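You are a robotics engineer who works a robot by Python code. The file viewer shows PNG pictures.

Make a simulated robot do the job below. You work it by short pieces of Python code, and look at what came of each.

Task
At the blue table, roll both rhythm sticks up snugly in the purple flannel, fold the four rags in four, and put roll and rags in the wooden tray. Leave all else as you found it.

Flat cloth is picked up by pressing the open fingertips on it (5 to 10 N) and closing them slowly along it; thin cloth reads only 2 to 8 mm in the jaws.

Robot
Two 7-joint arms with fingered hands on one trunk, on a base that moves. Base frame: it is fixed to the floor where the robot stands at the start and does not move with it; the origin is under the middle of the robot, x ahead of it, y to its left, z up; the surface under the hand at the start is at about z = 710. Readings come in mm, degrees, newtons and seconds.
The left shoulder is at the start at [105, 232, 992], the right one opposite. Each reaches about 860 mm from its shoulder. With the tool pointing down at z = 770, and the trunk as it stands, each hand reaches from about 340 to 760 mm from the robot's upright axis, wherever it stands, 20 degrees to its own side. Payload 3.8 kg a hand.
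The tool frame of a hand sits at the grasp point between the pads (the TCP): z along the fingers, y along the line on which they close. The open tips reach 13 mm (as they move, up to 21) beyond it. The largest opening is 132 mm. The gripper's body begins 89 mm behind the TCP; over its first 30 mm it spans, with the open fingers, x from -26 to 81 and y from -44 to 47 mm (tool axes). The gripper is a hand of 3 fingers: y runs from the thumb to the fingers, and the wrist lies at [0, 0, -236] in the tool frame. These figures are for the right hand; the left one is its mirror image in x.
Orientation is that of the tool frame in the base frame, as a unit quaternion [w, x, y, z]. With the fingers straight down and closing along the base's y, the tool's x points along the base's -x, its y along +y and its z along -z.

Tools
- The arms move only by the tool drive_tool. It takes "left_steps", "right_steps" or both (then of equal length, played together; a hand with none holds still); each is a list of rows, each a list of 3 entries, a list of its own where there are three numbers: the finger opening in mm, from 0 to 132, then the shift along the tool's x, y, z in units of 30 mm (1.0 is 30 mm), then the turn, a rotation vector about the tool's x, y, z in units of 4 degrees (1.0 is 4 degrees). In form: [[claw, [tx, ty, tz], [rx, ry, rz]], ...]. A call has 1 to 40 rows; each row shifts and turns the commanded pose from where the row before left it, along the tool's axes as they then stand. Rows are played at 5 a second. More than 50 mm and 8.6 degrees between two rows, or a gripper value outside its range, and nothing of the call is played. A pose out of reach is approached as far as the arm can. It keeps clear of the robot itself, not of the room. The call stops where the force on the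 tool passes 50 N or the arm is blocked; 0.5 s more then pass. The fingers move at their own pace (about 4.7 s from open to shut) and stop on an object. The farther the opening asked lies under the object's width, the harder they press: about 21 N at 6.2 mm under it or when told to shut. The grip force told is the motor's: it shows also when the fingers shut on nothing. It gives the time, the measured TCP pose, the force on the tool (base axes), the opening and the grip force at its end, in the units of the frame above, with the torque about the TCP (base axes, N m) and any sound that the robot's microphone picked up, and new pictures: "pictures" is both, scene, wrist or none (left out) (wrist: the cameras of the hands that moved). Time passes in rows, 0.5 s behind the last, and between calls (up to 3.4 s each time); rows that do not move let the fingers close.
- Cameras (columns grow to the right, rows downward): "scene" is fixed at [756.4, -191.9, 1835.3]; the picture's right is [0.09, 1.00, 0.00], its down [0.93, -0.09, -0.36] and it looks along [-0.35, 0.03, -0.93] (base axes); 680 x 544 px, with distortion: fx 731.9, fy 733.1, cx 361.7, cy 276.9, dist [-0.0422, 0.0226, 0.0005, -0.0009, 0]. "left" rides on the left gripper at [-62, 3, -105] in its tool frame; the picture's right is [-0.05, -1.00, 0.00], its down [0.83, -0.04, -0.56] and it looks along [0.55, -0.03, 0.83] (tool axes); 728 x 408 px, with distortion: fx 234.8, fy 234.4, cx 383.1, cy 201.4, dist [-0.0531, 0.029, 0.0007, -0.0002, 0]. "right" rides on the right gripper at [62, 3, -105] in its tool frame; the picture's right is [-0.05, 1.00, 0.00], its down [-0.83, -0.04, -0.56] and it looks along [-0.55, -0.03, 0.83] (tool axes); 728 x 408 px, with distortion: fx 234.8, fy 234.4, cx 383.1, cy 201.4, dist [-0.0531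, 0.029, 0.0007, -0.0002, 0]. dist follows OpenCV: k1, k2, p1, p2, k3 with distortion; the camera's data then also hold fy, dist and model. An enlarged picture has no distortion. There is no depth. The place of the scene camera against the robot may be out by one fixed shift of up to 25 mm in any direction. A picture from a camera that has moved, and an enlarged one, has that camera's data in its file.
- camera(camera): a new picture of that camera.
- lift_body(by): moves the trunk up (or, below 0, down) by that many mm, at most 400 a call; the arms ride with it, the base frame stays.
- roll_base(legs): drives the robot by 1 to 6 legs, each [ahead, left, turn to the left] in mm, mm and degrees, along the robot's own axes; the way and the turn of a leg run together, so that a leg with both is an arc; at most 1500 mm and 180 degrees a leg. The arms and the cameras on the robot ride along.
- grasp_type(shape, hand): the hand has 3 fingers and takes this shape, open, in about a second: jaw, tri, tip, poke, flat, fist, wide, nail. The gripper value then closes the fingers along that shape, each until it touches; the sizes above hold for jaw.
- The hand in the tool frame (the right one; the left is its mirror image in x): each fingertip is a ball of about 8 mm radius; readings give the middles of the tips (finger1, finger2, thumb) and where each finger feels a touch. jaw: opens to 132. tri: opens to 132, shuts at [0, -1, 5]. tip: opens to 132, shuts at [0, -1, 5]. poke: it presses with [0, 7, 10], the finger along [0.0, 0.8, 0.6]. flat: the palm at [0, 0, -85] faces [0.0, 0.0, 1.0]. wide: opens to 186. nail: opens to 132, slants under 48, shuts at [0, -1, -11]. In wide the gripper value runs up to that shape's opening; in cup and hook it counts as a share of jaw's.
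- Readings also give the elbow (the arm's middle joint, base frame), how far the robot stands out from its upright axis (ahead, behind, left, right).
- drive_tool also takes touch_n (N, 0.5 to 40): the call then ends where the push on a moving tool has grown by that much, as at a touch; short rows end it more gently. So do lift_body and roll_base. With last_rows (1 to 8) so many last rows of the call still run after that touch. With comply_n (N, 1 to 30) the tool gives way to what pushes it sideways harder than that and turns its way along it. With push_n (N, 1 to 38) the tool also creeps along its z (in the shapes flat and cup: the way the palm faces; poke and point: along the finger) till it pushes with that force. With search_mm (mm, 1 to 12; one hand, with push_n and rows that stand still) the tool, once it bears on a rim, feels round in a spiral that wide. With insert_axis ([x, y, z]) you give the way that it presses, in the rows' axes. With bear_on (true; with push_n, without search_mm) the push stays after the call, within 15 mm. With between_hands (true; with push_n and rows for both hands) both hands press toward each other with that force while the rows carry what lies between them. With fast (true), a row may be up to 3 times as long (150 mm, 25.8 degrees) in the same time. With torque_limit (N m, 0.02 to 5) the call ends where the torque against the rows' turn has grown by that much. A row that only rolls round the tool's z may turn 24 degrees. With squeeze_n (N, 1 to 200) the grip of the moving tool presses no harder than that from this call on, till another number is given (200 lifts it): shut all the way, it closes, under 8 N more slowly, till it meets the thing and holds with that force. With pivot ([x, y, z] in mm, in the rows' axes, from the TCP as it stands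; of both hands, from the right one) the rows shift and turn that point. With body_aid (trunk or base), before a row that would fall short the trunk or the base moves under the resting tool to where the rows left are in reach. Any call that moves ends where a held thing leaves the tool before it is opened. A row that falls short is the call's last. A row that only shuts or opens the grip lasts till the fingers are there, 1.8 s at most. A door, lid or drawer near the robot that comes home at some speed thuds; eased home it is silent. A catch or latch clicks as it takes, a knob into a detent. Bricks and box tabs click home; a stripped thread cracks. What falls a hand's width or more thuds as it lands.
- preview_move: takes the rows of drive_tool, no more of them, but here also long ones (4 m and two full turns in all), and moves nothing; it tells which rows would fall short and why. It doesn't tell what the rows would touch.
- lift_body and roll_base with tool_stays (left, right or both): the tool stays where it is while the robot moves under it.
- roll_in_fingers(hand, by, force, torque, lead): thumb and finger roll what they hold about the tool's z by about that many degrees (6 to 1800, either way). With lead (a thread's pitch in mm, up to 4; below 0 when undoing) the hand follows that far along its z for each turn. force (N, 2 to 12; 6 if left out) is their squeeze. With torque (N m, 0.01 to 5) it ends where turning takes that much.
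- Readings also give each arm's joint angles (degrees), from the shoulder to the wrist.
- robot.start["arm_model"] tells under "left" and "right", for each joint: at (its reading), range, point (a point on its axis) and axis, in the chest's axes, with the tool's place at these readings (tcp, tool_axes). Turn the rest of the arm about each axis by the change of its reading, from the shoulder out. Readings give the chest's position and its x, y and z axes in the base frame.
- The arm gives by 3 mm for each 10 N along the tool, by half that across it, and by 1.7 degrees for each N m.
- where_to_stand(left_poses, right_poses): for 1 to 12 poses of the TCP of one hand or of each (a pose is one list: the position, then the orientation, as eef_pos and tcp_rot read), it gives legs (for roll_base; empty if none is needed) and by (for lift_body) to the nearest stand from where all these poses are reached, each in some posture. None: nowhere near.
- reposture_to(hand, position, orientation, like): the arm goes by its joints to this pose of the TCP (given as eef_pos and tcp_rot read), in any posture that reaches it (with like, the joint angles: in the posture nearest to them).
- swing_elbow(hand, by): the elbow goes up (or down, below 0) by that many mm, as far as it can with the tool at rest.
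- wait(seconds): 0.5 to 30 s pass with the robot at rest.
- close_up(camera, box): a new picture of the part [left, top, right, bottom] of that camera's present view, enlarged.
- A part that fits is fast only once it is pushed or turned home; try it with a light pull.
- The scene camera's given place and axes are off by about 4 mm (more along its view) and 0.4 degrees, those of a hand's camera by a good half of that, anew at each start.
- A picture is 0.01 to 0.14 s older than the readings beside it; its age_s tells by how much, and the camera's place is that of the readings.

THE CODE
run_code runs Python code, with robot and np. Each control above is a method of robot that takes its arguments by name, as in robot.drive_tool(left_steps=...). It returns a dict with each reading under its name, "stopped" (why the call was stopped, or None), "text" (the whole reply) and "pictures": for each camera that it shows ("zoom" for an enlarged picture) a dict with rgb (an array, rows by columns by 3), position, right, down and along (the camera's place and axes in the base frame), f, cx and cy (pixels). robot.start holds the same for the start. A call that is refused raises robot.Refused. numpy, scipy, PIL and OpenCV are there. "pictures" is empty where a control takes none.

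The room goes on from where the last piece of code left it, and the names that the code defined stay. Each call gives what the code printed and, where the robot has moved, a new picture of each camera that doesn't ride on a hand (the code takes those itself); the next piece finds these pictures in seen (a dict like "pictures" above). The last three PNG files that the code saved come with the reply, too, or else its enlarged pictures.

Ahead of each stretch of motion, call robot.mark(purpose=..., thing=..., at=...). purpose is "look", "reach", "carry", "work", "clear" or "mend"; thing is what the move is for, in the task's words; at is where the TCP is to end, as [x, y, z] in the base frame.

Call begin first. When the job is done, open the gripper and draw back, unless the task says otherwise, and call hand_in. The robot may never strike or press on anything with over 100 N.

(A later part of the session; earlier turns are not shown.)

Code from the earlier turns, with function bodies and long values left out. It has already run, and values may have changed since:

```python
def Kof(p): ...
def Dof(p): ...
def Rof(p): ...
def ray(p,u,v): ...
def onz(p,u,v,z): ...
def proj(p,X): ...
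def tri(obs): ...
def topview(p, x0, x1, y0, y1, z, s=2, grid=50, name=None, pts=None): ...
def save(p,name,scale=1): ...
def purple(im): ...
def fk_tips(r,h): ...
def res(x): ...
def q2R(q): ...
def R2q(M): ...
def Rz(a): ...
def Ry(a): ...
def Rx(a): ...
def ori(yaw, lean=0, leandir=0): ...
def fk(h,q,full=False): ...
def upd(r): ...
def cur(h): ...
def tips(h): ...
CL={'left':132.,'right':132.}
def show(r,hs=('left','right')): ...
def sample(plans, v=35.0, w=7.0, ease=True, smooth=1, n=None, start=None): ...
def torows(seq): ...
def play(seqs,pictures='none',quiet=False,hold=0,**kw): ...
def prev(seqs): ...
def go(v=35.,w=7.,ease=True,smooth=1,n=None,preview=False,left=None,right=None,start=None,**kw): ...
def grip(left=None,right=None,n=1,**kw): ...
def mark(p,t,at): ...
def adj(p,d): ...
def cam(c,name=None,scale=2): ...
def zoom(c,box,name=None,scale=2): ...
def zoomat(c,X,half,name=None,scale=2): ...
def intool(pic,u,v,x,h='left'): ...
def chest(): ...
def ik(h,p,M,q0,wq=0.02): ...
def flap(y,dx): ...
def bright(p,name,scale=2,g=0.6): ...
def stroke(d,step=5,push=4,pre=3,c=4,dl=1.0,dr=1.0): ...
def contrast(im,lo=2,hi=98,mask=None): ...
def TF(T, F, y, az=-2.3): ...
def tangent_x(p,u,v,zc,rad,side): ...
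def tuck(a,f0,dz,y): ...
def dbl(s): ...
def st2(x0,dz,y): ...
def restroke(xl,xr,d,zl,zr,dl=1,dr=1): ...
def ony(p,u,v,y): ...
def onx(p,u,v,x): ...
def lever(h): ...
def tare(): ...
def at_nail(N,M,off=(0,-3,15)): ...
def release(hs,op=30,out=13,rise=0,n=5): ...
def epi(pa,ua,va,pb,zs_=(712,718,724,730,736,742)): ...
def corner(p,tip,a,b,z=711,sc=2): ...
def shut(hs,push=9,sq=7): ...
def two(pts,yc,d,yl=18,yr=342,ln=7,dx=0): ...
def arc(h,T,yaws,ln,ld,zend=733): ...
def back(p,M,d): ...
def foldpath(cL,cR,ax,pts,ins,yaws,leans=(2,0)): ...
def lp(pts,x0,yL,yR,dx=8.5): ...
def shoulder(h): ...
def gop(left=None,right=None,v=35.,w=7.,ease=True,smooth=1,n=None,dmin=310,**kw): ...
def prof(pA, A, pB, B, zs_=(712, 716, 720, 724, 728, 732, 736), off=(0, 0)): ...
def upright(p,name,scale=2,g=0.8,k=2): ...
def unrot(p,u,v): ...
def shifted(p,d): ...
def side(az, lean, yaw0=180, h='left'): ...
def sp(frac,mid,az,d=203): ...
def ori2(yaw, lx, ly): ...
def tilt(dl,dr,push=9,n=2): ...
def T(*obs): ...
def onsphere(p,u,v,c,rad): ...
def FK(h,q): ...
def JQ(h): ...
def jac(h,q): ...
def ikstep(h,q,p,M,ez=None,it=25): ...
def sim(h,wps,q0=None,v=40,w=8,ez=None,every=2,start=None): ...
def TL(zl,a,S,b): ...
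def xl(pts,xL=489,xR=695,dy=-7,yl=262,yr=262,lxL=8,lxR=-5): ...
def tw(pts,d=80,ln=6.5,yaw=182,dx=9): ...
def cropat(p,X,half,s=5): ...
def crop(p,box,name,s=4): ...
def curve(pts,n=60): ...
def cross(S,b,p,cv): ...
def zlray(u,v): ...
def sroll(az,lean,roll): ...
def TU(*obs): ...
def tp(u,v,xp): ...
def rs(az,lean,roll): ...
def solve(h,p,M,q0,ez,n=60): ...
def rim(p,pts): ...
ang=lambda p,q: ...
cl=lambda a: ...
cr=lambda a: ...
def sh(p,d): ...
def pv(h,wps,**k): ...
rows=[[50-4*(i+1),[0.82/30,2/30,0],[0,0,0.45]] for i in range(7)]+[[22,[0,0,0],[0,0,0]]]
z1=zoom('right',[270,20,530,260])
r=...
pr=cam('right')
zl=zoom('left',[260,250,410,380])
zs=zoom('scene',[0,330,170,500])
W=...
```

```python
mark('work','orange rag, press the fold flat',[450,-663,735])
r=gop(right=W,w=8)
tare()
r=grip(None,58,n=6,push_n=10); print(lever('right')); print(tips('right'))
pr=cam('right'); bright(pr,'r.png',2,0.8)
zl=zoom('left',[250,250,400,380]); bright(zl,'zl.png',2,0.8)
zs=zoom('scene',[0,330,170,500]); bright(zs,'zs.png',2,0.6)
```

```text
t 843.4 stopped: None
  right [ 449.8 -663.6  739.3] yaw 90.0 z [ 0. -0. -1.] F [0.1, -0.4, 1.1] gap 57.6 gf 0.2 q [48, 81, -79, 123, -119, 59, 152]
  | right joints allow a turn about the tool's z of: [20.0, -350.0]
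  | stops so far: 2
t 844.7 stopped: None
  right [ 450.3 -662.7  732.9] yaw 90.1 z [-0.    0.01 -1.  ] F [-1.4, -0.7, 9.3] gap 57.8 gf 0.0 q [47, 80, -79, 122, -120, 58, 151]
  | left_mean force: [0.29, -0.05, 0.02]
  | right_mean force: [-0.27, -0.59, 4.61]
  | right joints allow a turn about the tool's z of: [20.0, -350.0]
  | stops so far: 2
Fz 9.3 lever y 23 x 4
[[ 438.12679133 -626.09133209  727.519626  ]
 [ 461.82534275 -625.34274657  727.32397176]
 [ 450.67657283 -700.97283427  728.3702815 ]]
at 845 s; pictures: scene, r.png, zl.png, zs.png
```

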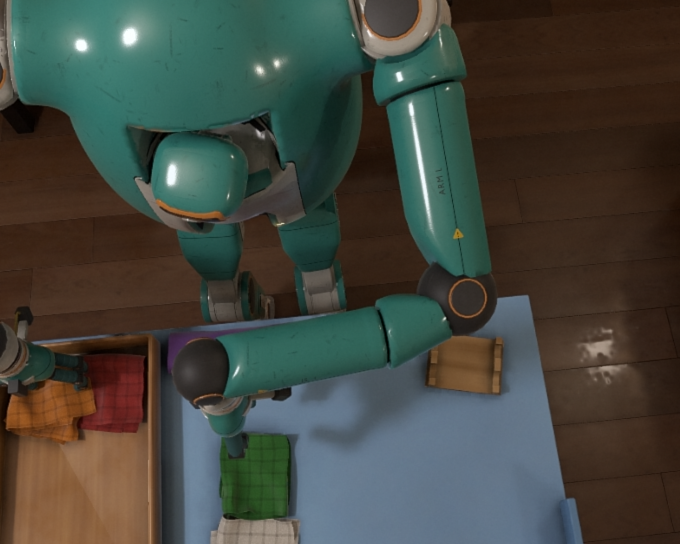

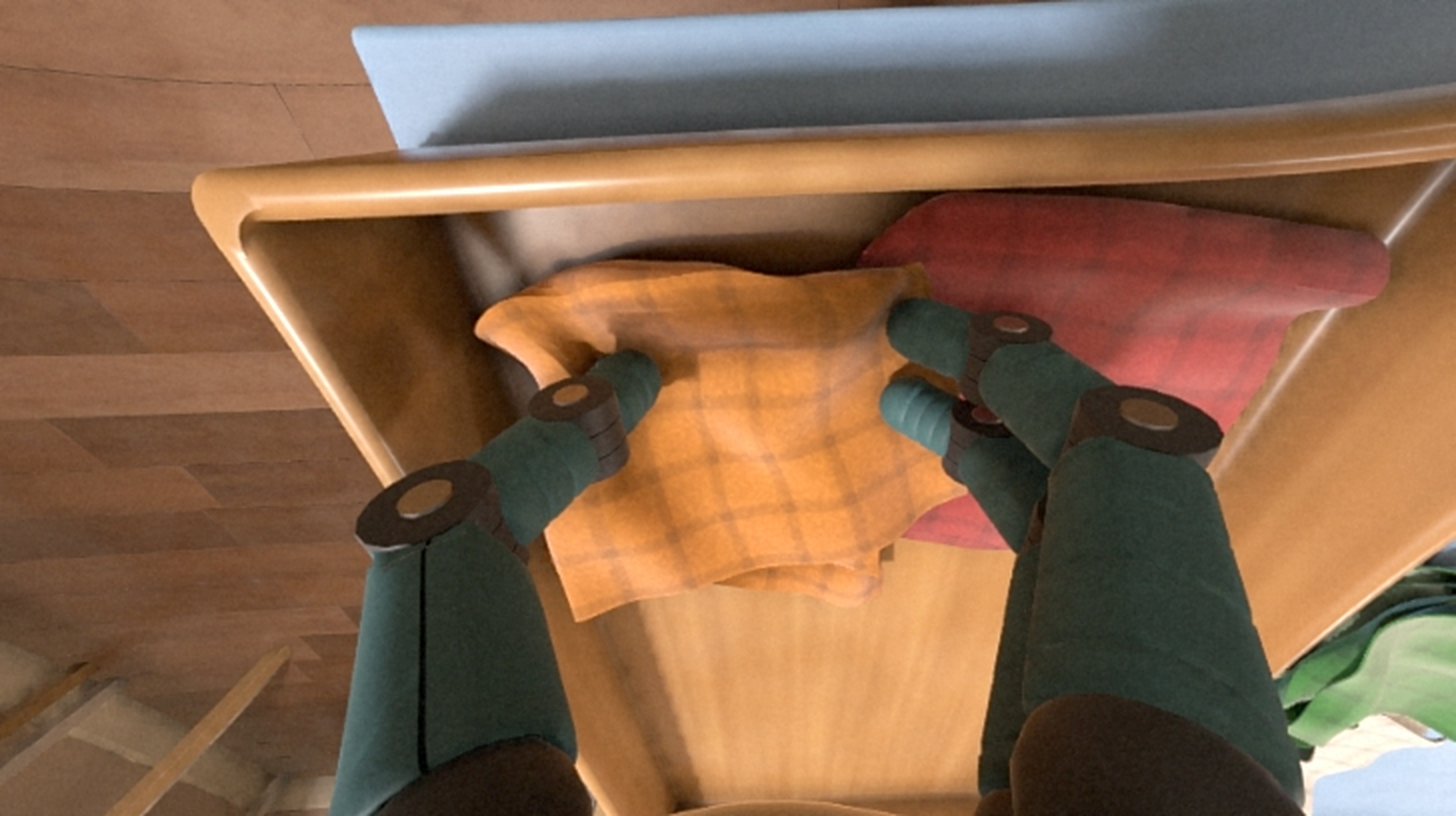

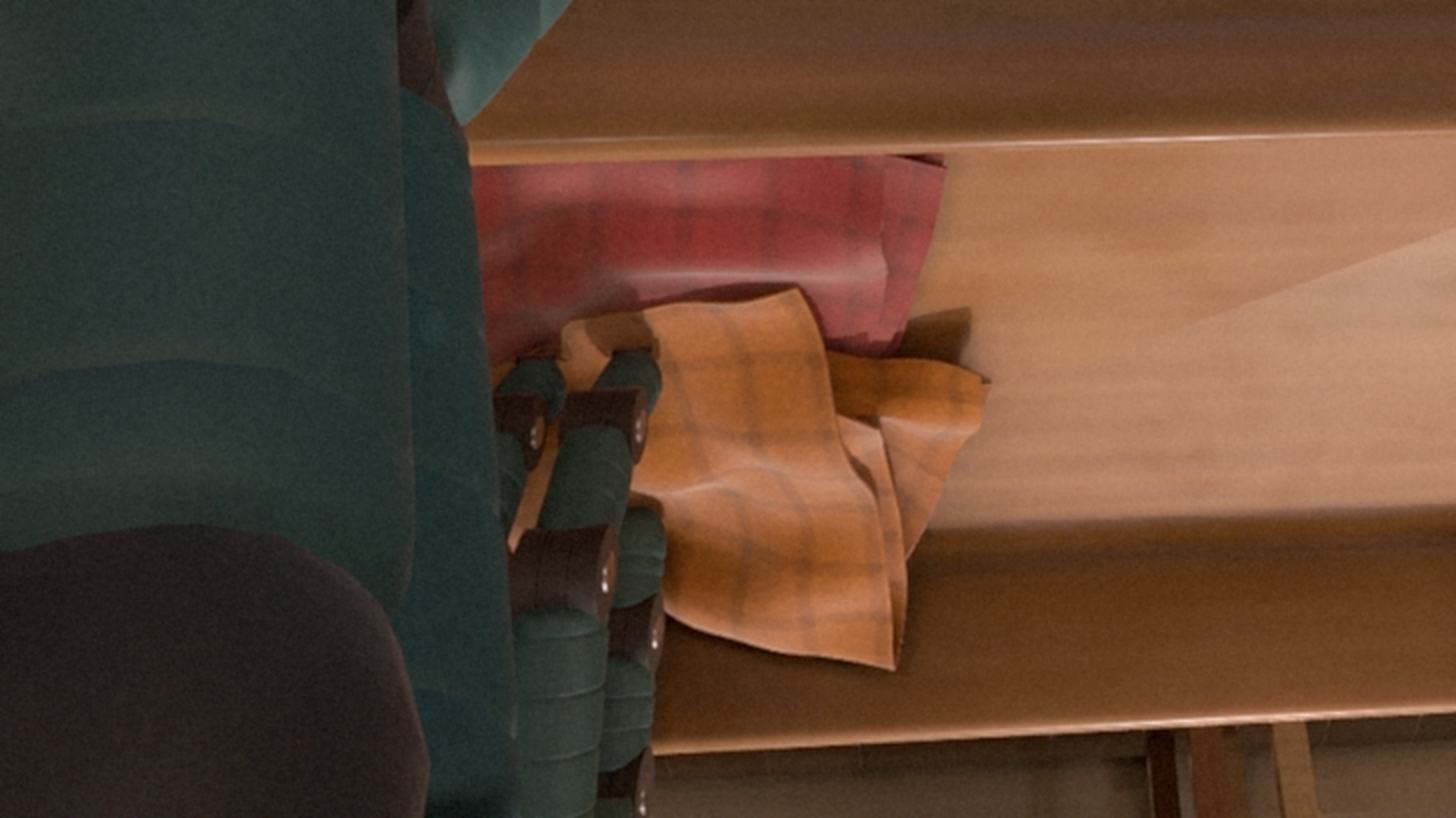

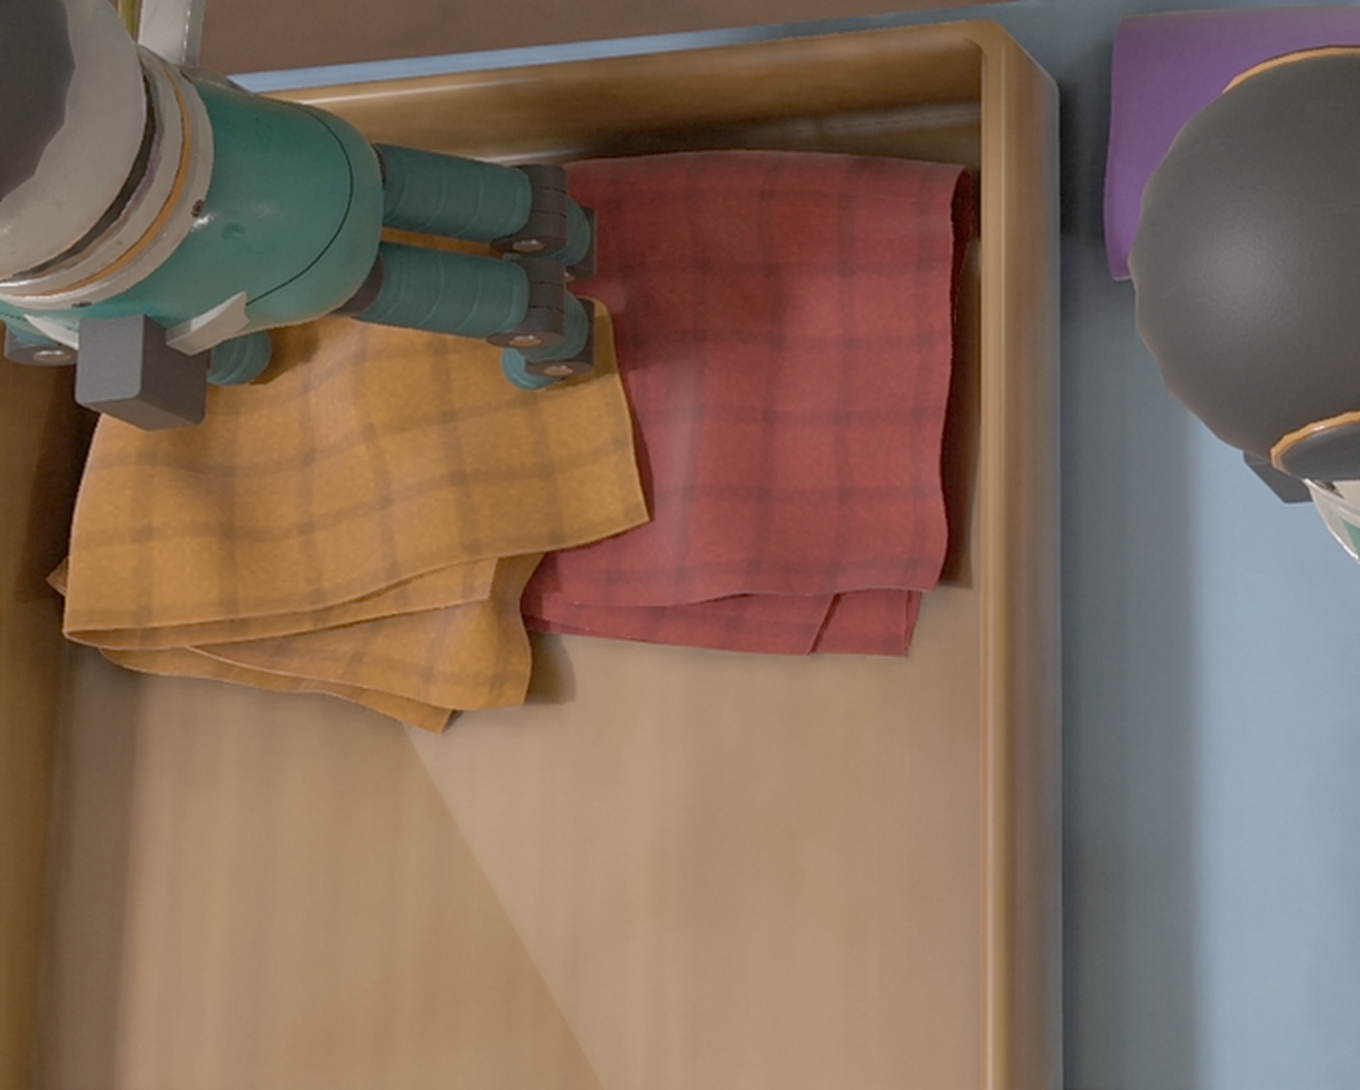

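```python
mark('mend','orange rag, spread the top layer',[461,-638,735])
r=gop(right=[((452,-661,765),ori2(92,0,0),54,16),((461,-645,785),ori2(135,0,0),40,20),((461,-638,772),ori2(165,0,0),32,20)],w=8)
z1=zoom('right',[270,60,490,260]); bright(z1,'z1.png',2,0.9)
zl=zoom('left',[250,250,400,380]); bright(zl,'zl.png',2,0.8)
zs=zoom('scene',[0,330,170,500]); bright(zs,'zs.png',2,0.6)
```

```text
t 845.7 stopped: stopped in row 4 (right hand): the held thing left the tool; the commanded pose is now the measured one
  right [ 452.5 -660.2  761.3] yaw 94.8 z [-0.   -0.01 -1.  ] F [0.0, -0.3, 0.3] gap 40.3 gf 0.0 q [50, 83, -78, 126, -117, 61, 147]
  | right joints allow a turn about the tool's z of: [30.0, -330.0]
  | stops so far: 2
  | stopped in row 4 (right hand): the held thing left the tool; the commanded pose is now the measured one
  err right [ -8.5 -22.2 -10.7] 70.2
at 846 s; pictures: scene, z1.png, zl.png, zs.png
```

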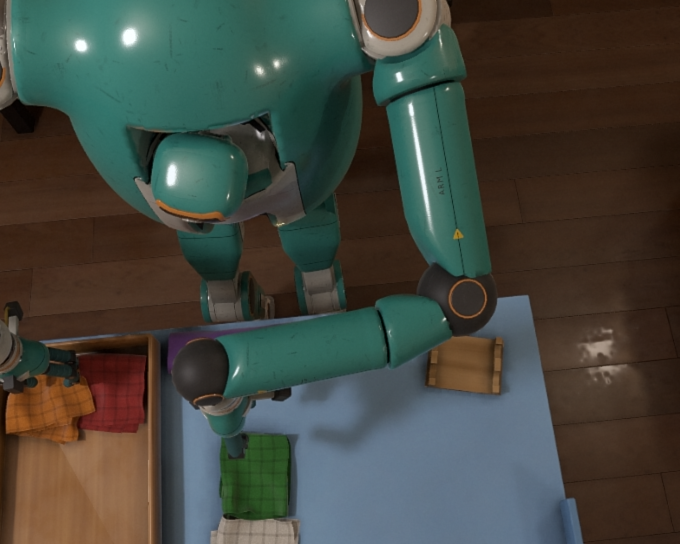

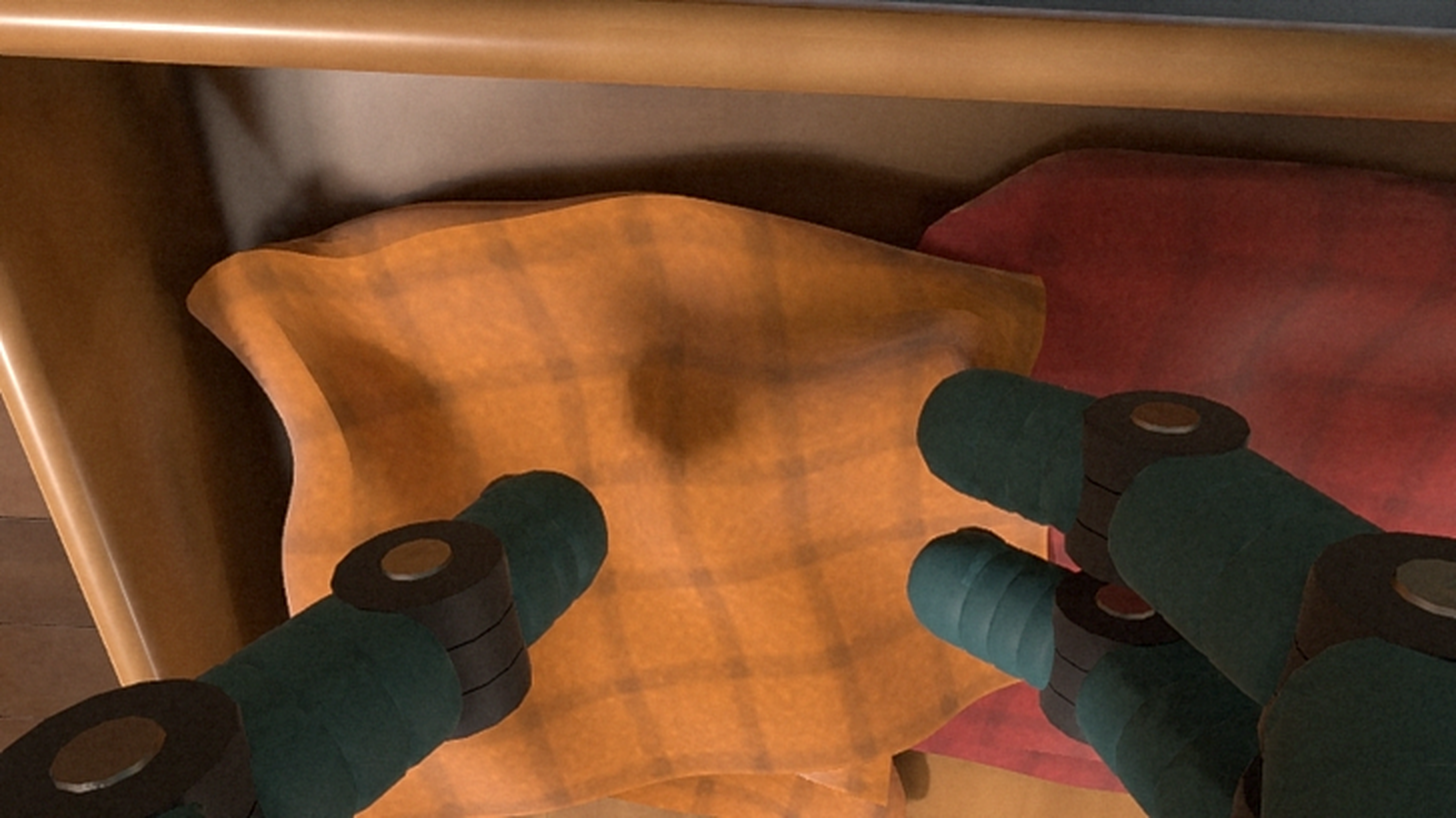

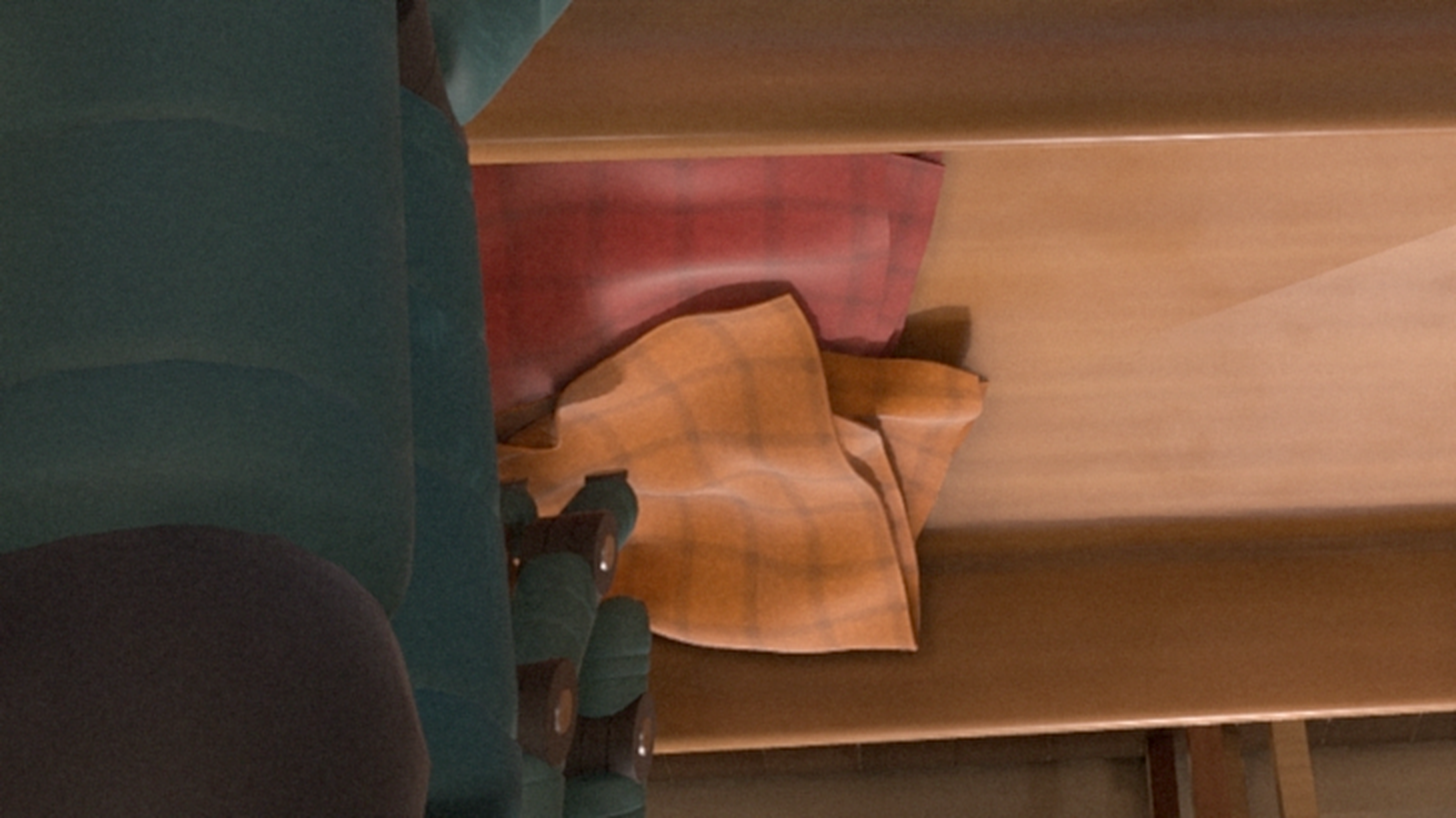

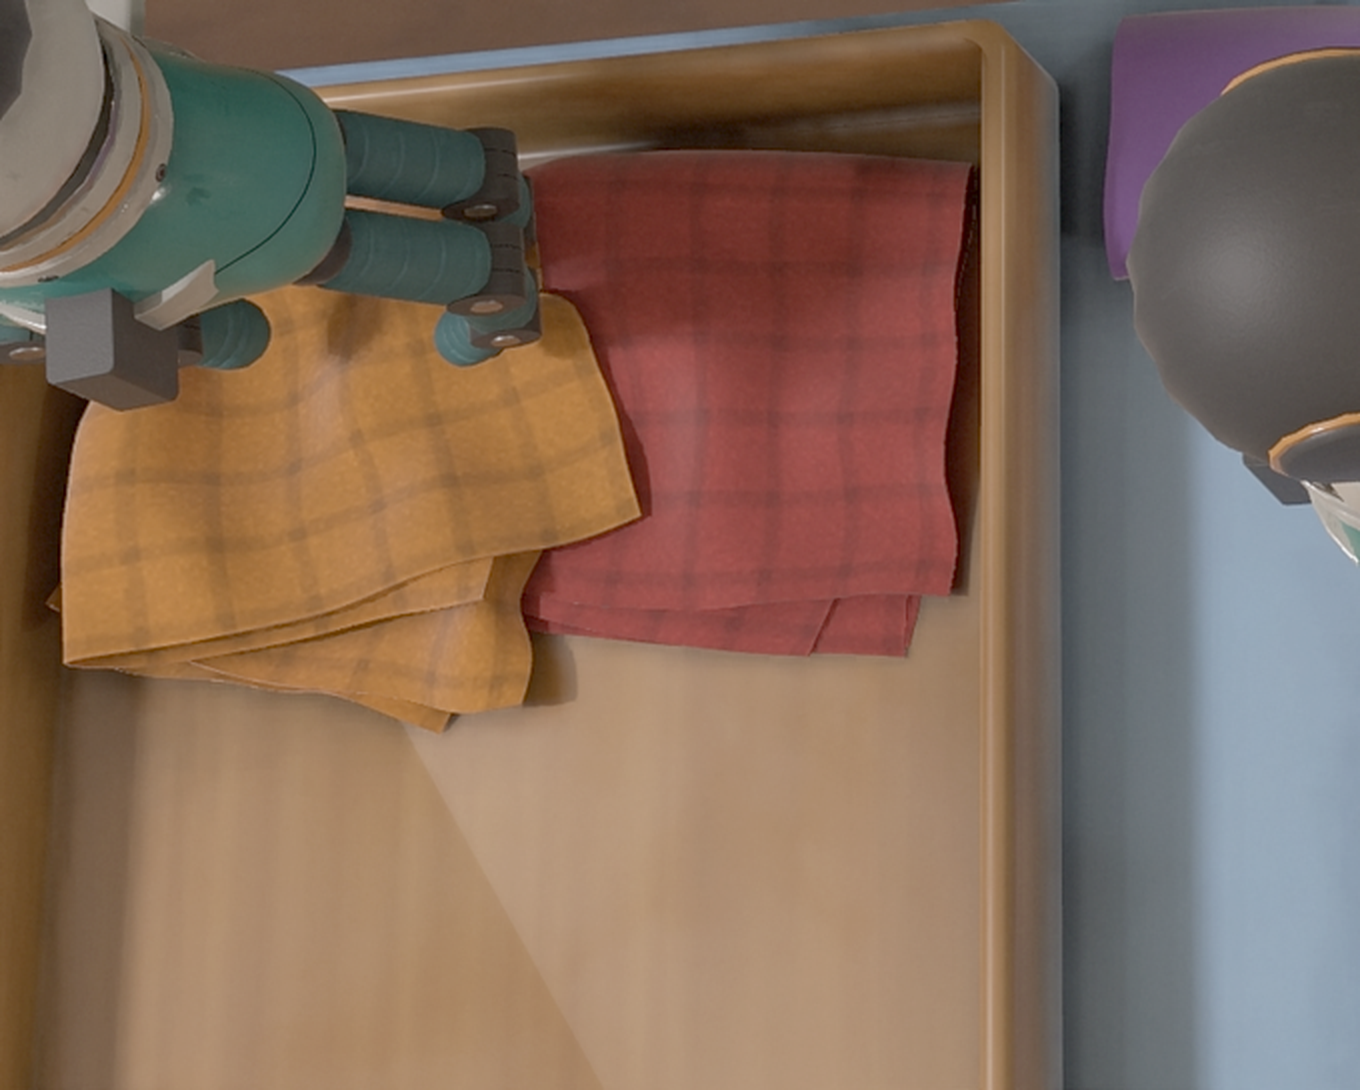

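```python
import inspect
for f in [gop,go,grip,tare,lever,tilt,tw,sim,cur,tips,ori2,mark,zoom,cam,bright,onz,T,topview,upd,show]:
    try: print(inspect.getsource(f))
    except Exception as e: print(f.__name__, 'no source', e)
print(CL)
print(cur('right'), cur('left'))
p=zoom('scene',[0,330,170,500])
p2=zoom('left',[250,250,400,380])
p3=cam('right')
```

```text
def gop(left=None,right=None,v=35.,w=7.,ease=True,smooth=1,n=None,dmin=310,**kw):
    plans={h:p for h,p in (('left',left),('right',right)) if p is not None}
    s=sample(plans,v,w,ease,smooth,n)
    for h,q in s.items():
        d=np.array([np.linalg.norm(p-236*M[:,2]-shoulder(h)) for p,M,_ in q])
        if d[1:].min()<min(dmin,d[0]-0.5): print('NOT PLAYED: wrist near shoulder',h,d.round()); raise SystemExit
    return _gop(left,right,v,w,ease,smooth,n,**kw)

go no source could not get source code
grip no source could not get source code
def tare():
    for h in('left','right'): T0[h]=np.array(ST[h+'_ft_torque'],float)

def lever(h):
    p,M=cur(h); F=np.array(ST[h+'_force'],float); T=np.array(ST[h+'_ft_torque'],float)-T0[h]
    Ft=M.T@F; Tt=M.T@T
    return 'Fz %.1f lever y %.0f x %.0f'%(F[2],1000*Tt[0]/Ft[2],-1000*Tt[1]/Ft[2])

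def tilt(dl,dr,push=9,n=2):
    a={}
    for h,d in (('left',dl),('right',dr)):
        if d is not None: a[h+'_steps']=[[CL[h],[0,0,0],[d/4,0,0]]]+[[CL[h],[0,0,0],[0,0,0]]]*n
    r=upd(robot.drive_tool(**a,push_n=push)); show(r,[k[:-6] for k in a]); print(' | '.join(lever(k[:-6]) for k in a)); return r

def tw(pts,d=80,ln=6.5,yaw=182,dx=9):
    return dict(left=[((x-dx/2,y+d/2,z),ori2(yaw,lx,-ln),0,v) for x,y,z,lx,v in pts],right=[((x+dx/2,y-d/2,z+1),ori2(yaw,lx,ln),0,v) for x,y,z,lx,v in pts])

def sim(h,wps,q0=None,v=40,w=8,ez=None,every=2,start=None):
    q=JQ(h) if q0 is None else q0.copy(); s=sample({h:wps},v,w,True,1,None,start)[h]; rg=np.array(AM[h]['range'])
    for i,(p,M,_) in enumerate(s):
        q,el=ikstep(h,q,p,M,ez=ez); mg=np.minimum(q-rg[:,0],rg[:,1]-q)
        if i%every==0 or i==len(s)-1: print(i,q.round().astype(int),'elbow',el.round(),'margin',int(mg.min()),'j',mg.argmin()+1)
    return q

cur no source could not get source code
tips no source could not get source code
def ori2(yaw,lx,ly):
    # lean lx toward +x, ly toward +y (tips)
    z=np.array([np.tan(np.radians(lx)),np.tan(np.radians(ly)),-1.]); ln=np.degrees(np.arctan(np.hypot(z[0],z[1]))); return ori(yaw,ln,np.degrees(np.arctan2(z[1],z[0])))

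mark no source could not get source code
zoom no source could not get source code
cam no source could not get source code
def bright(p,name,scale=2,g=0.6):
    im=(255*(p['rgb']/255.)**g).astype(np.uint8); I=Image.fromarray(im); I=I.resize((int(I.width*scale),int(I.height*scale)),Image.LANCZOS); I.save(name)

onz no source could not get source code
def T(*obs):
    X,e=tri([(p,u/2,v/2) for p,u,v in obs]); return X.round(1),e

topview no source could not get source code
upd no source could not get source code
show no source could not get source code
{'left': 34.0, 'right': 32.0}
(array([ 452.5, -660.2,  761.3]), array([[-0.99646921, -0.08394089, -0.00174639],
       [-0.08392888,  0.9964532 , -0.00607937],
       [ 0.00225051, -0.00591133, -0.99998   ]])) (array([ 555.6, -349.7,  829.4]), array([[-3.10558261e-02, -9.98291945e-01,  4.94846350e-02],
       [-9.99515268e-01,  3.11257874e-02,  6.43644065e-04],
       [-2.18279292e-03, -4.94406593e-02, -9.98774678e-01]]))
at 846 s; pictures: 2040_zoom.png, 2041_zoom.png
```

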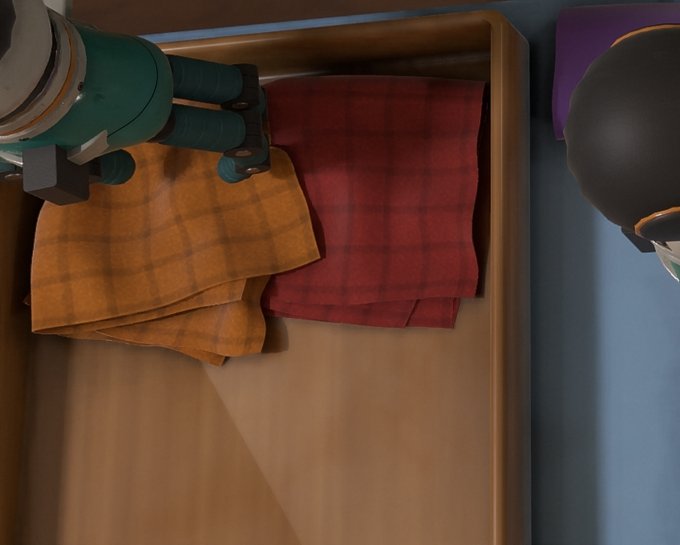

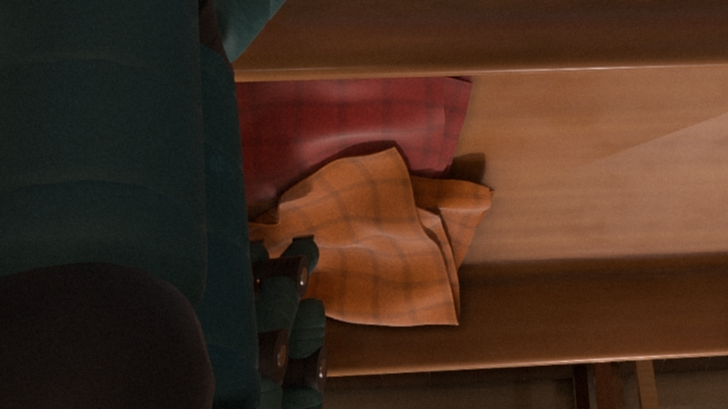

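```python
CL['right']=40.
wps=[((461,-645,780),ori2(135,0,0),40,35),((461,-638,765),ori2(165,0,0),34,30)]
sim('right',wps)
mark('reach','orange rag',[461,-638,765])
r=gop(right=wps)
show(r,['right'])
print(tips('right'))
p=cam('right'); bright(p,'a.png',2,0.7)
p2=zoom('scene',[0,330,170,500]); bright(p2,'b.png',1.5,0.7)
```

```text
0 [  50   83  -78  126 -117   61  147] elbow [ 312. -870. 1155.] margin 18 j 4
2 [  51   83  -79  126 -116   61  136] elbow [ 316. -869. 1158.] margin 17 j 4
4 [  54   82  -80  127 -115   62  122] elbow [ 321. -867. 1162.] margin 16 j 4
6 [  56   82  -82  127 -115   62  107] elbow [ 326. -865. 1165.] margin 16 j 4
8 [  57   81  -84  127 -116   61   92] elbow [ 332. -862. 1161.] margin 17 j 4
10 [  58   80  -85  126 -116   61   82] elbow [ 336. -859. 1159.] margin 17 j 4
t 848.7 stopped: None
  right [ 460.9 -638.1  765.3] yaw 165.2 z [ 0.  0. -1.] F [-0.1, -0.8, 0.2] gap 35.4 gf 0.1 q [56, 80, -84, 126, -116, 61, 81]
  | right joints allow a turn about the tool's z of: [90.0, -270.0]
  | stops so far: 2
t 848.7 stopped: None
  right [ 460.9 -638.1  765.3] yaw 165.2 z [ 0.  0. -1.] F [-0.1, -0.8, 0.2] gap 35.4 gf 0.1 q [56, 80, -84, 126, -116, 61, 81]
  | right joints allow a turn about the tool's z of: [90.0, -270.0]
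  | stops so far: 2
[[ 433.54532908 -643.79614805  760.04967845]
 [ 439.90884502 -619.30884412  759.78965763]
 [ 486.02974109 -644.00588123  761.43261331]]
at 849 s; pictures: scene, a.png, b.png
```

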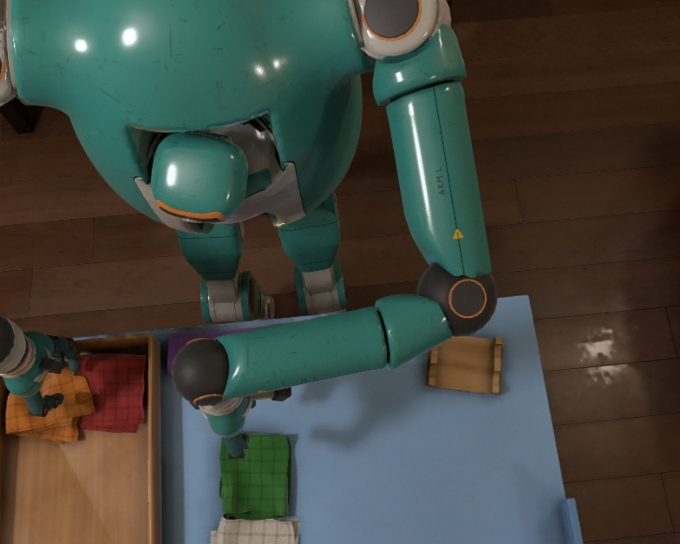

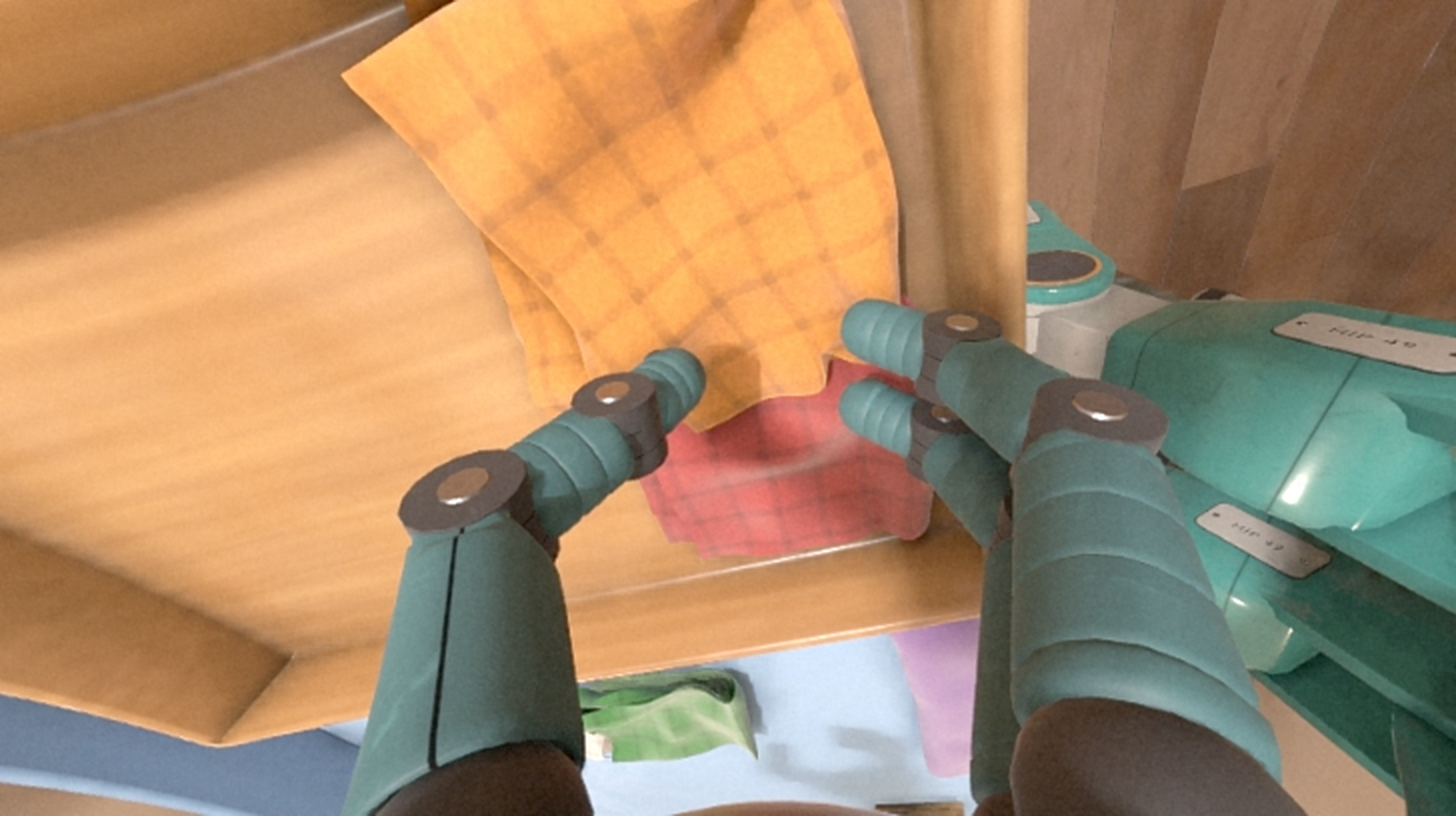

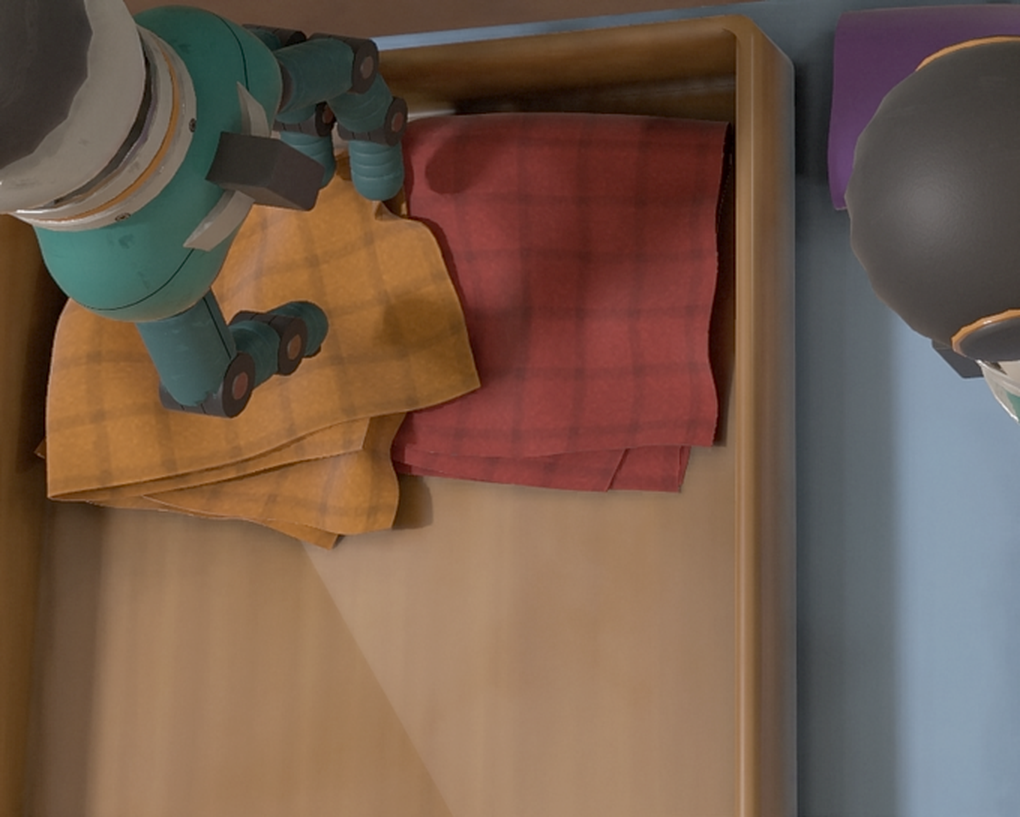

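```python
for u,v in [(697,432),(825,392),(828,355),(850,360),(344,75),(895,290),(530,405),(600,370)]:
    print((u,v),onz(p,u/2,v/2,728).round())
topview(p,390,580,-760,-570,728,5,20,'a.png')
z=zoom('right',[280,130,480,242]); bright(z,'b.png',1.8,1.3)
```

```text
(697, 432) [ 500. -603.  728.]
(825, 392) [ 449. -606.  728.]
(828, 355) [ 445. -620.  728.]
(850, 360) [ 438. -616.  728.]
(344, 75) [ 541. -734.  728.]
(895, 290) [ 419. -636.  728.]
(530, 405) [ 553. -633.  728.]
(600, 370) [ 521. -639.  728.]
at 849 s; pictures: a.png, b.png
```

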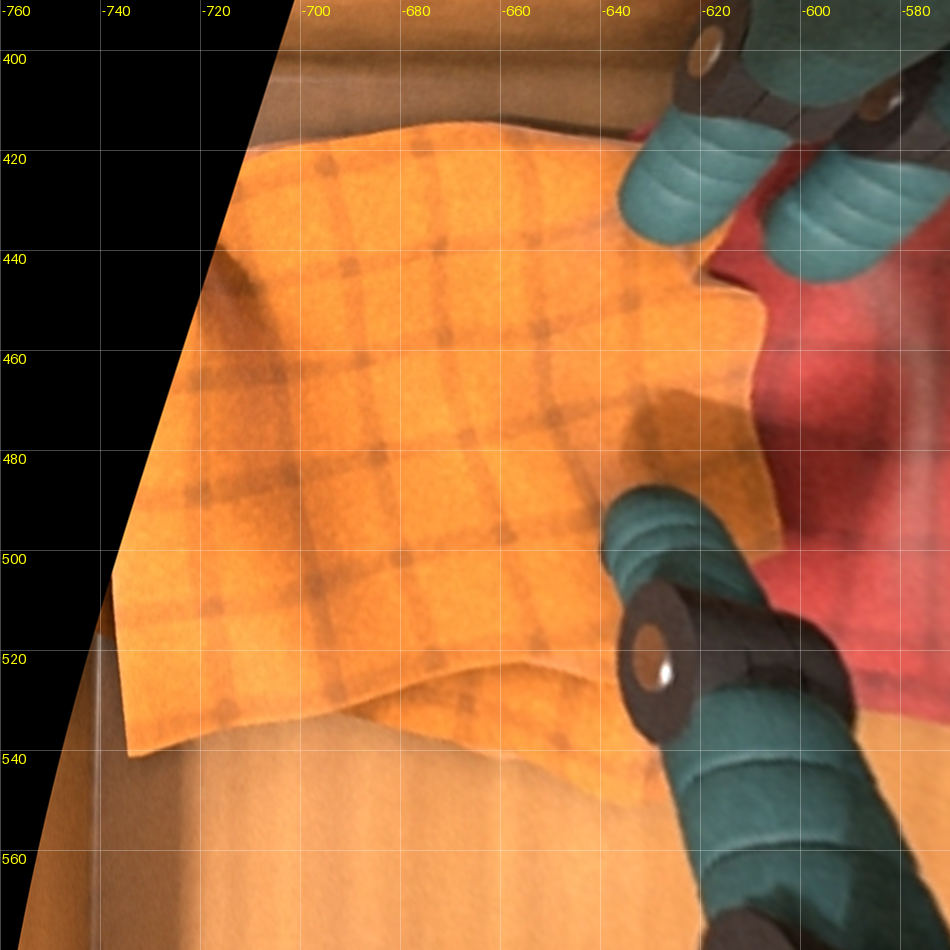

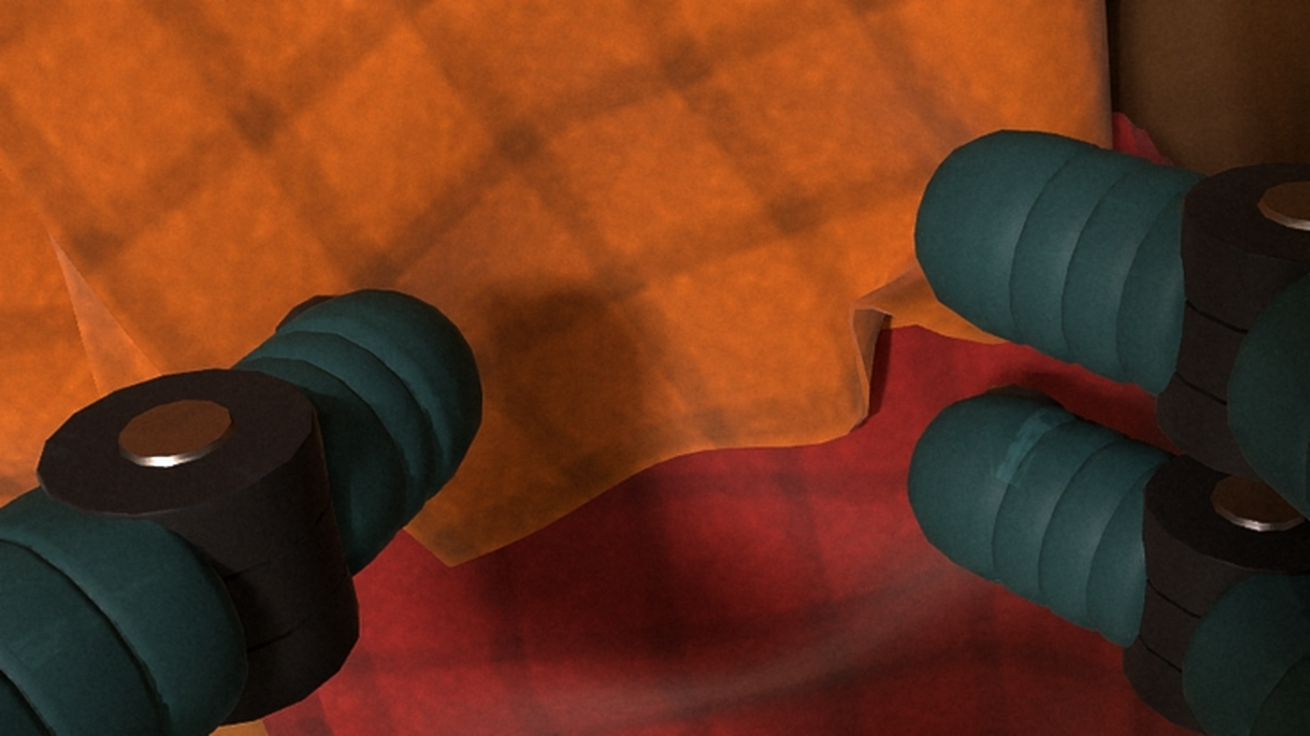

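```python
tare()
mark('work','orange rag',[461,-640,733])
r=gop(right=[((461,-640,738),ori2(165,0,0),34,25)])
r=upd(robot.drive_tool(right_steps=[[CL['right'],[0,0,0],[0,0,0]]]*4,push_n=5)); show(r,['right']); print(lever('right')); print(tips('right').round(1))
print([l for l in r['text'].split('\n') if 'touch' in l.lower()])
z=zoom('right',[280,130,480,242]); bright(z,'b.png',1.8,1.0)
p2=zoom('scene',[0,330,170,500]); bright(p2,'a.png',1.5,0.7)
```

```text
t 849.5 stopped: None
  right [ 461.6 -640.4  738.8] yaw 164.7 z [ 0.  0. -1.] F [-0.1, -0.1, 0.6] gap 35.4 gf 0.0 q [55, 78, -86, 123, -119, 58, 82]
  | right joints allow a turn about the tool's z of: [100.0, -280.0]
  | stops so far: 2
t 850.8 stopped: None
  right [ 461.1 -639.8  734. ] yaw 164.7 z [ 0.  0. -1.] F [0.0, -0.6, 3.1] gap 35.4 gf 0.0 q [55, 77, -86, 122, -120, 58, 82]
  | left_mean force: [0.09, -0.18, -0.11]
  | right_mean force: [-0.08, -0.4, 1.72]
  | right joints allow a turn about the tool's z of: [100.0, -280.0]
  | stops so far: 2
Fz 3.1 lever y -14 x 26
[[ 433.7 -645.3  728.8]
 [ 440.3 -620.8  728.5]
 [ 486.2 -645.9  730.1]]
[]
at 851 s; pictures: scene, b.png, a.png
```

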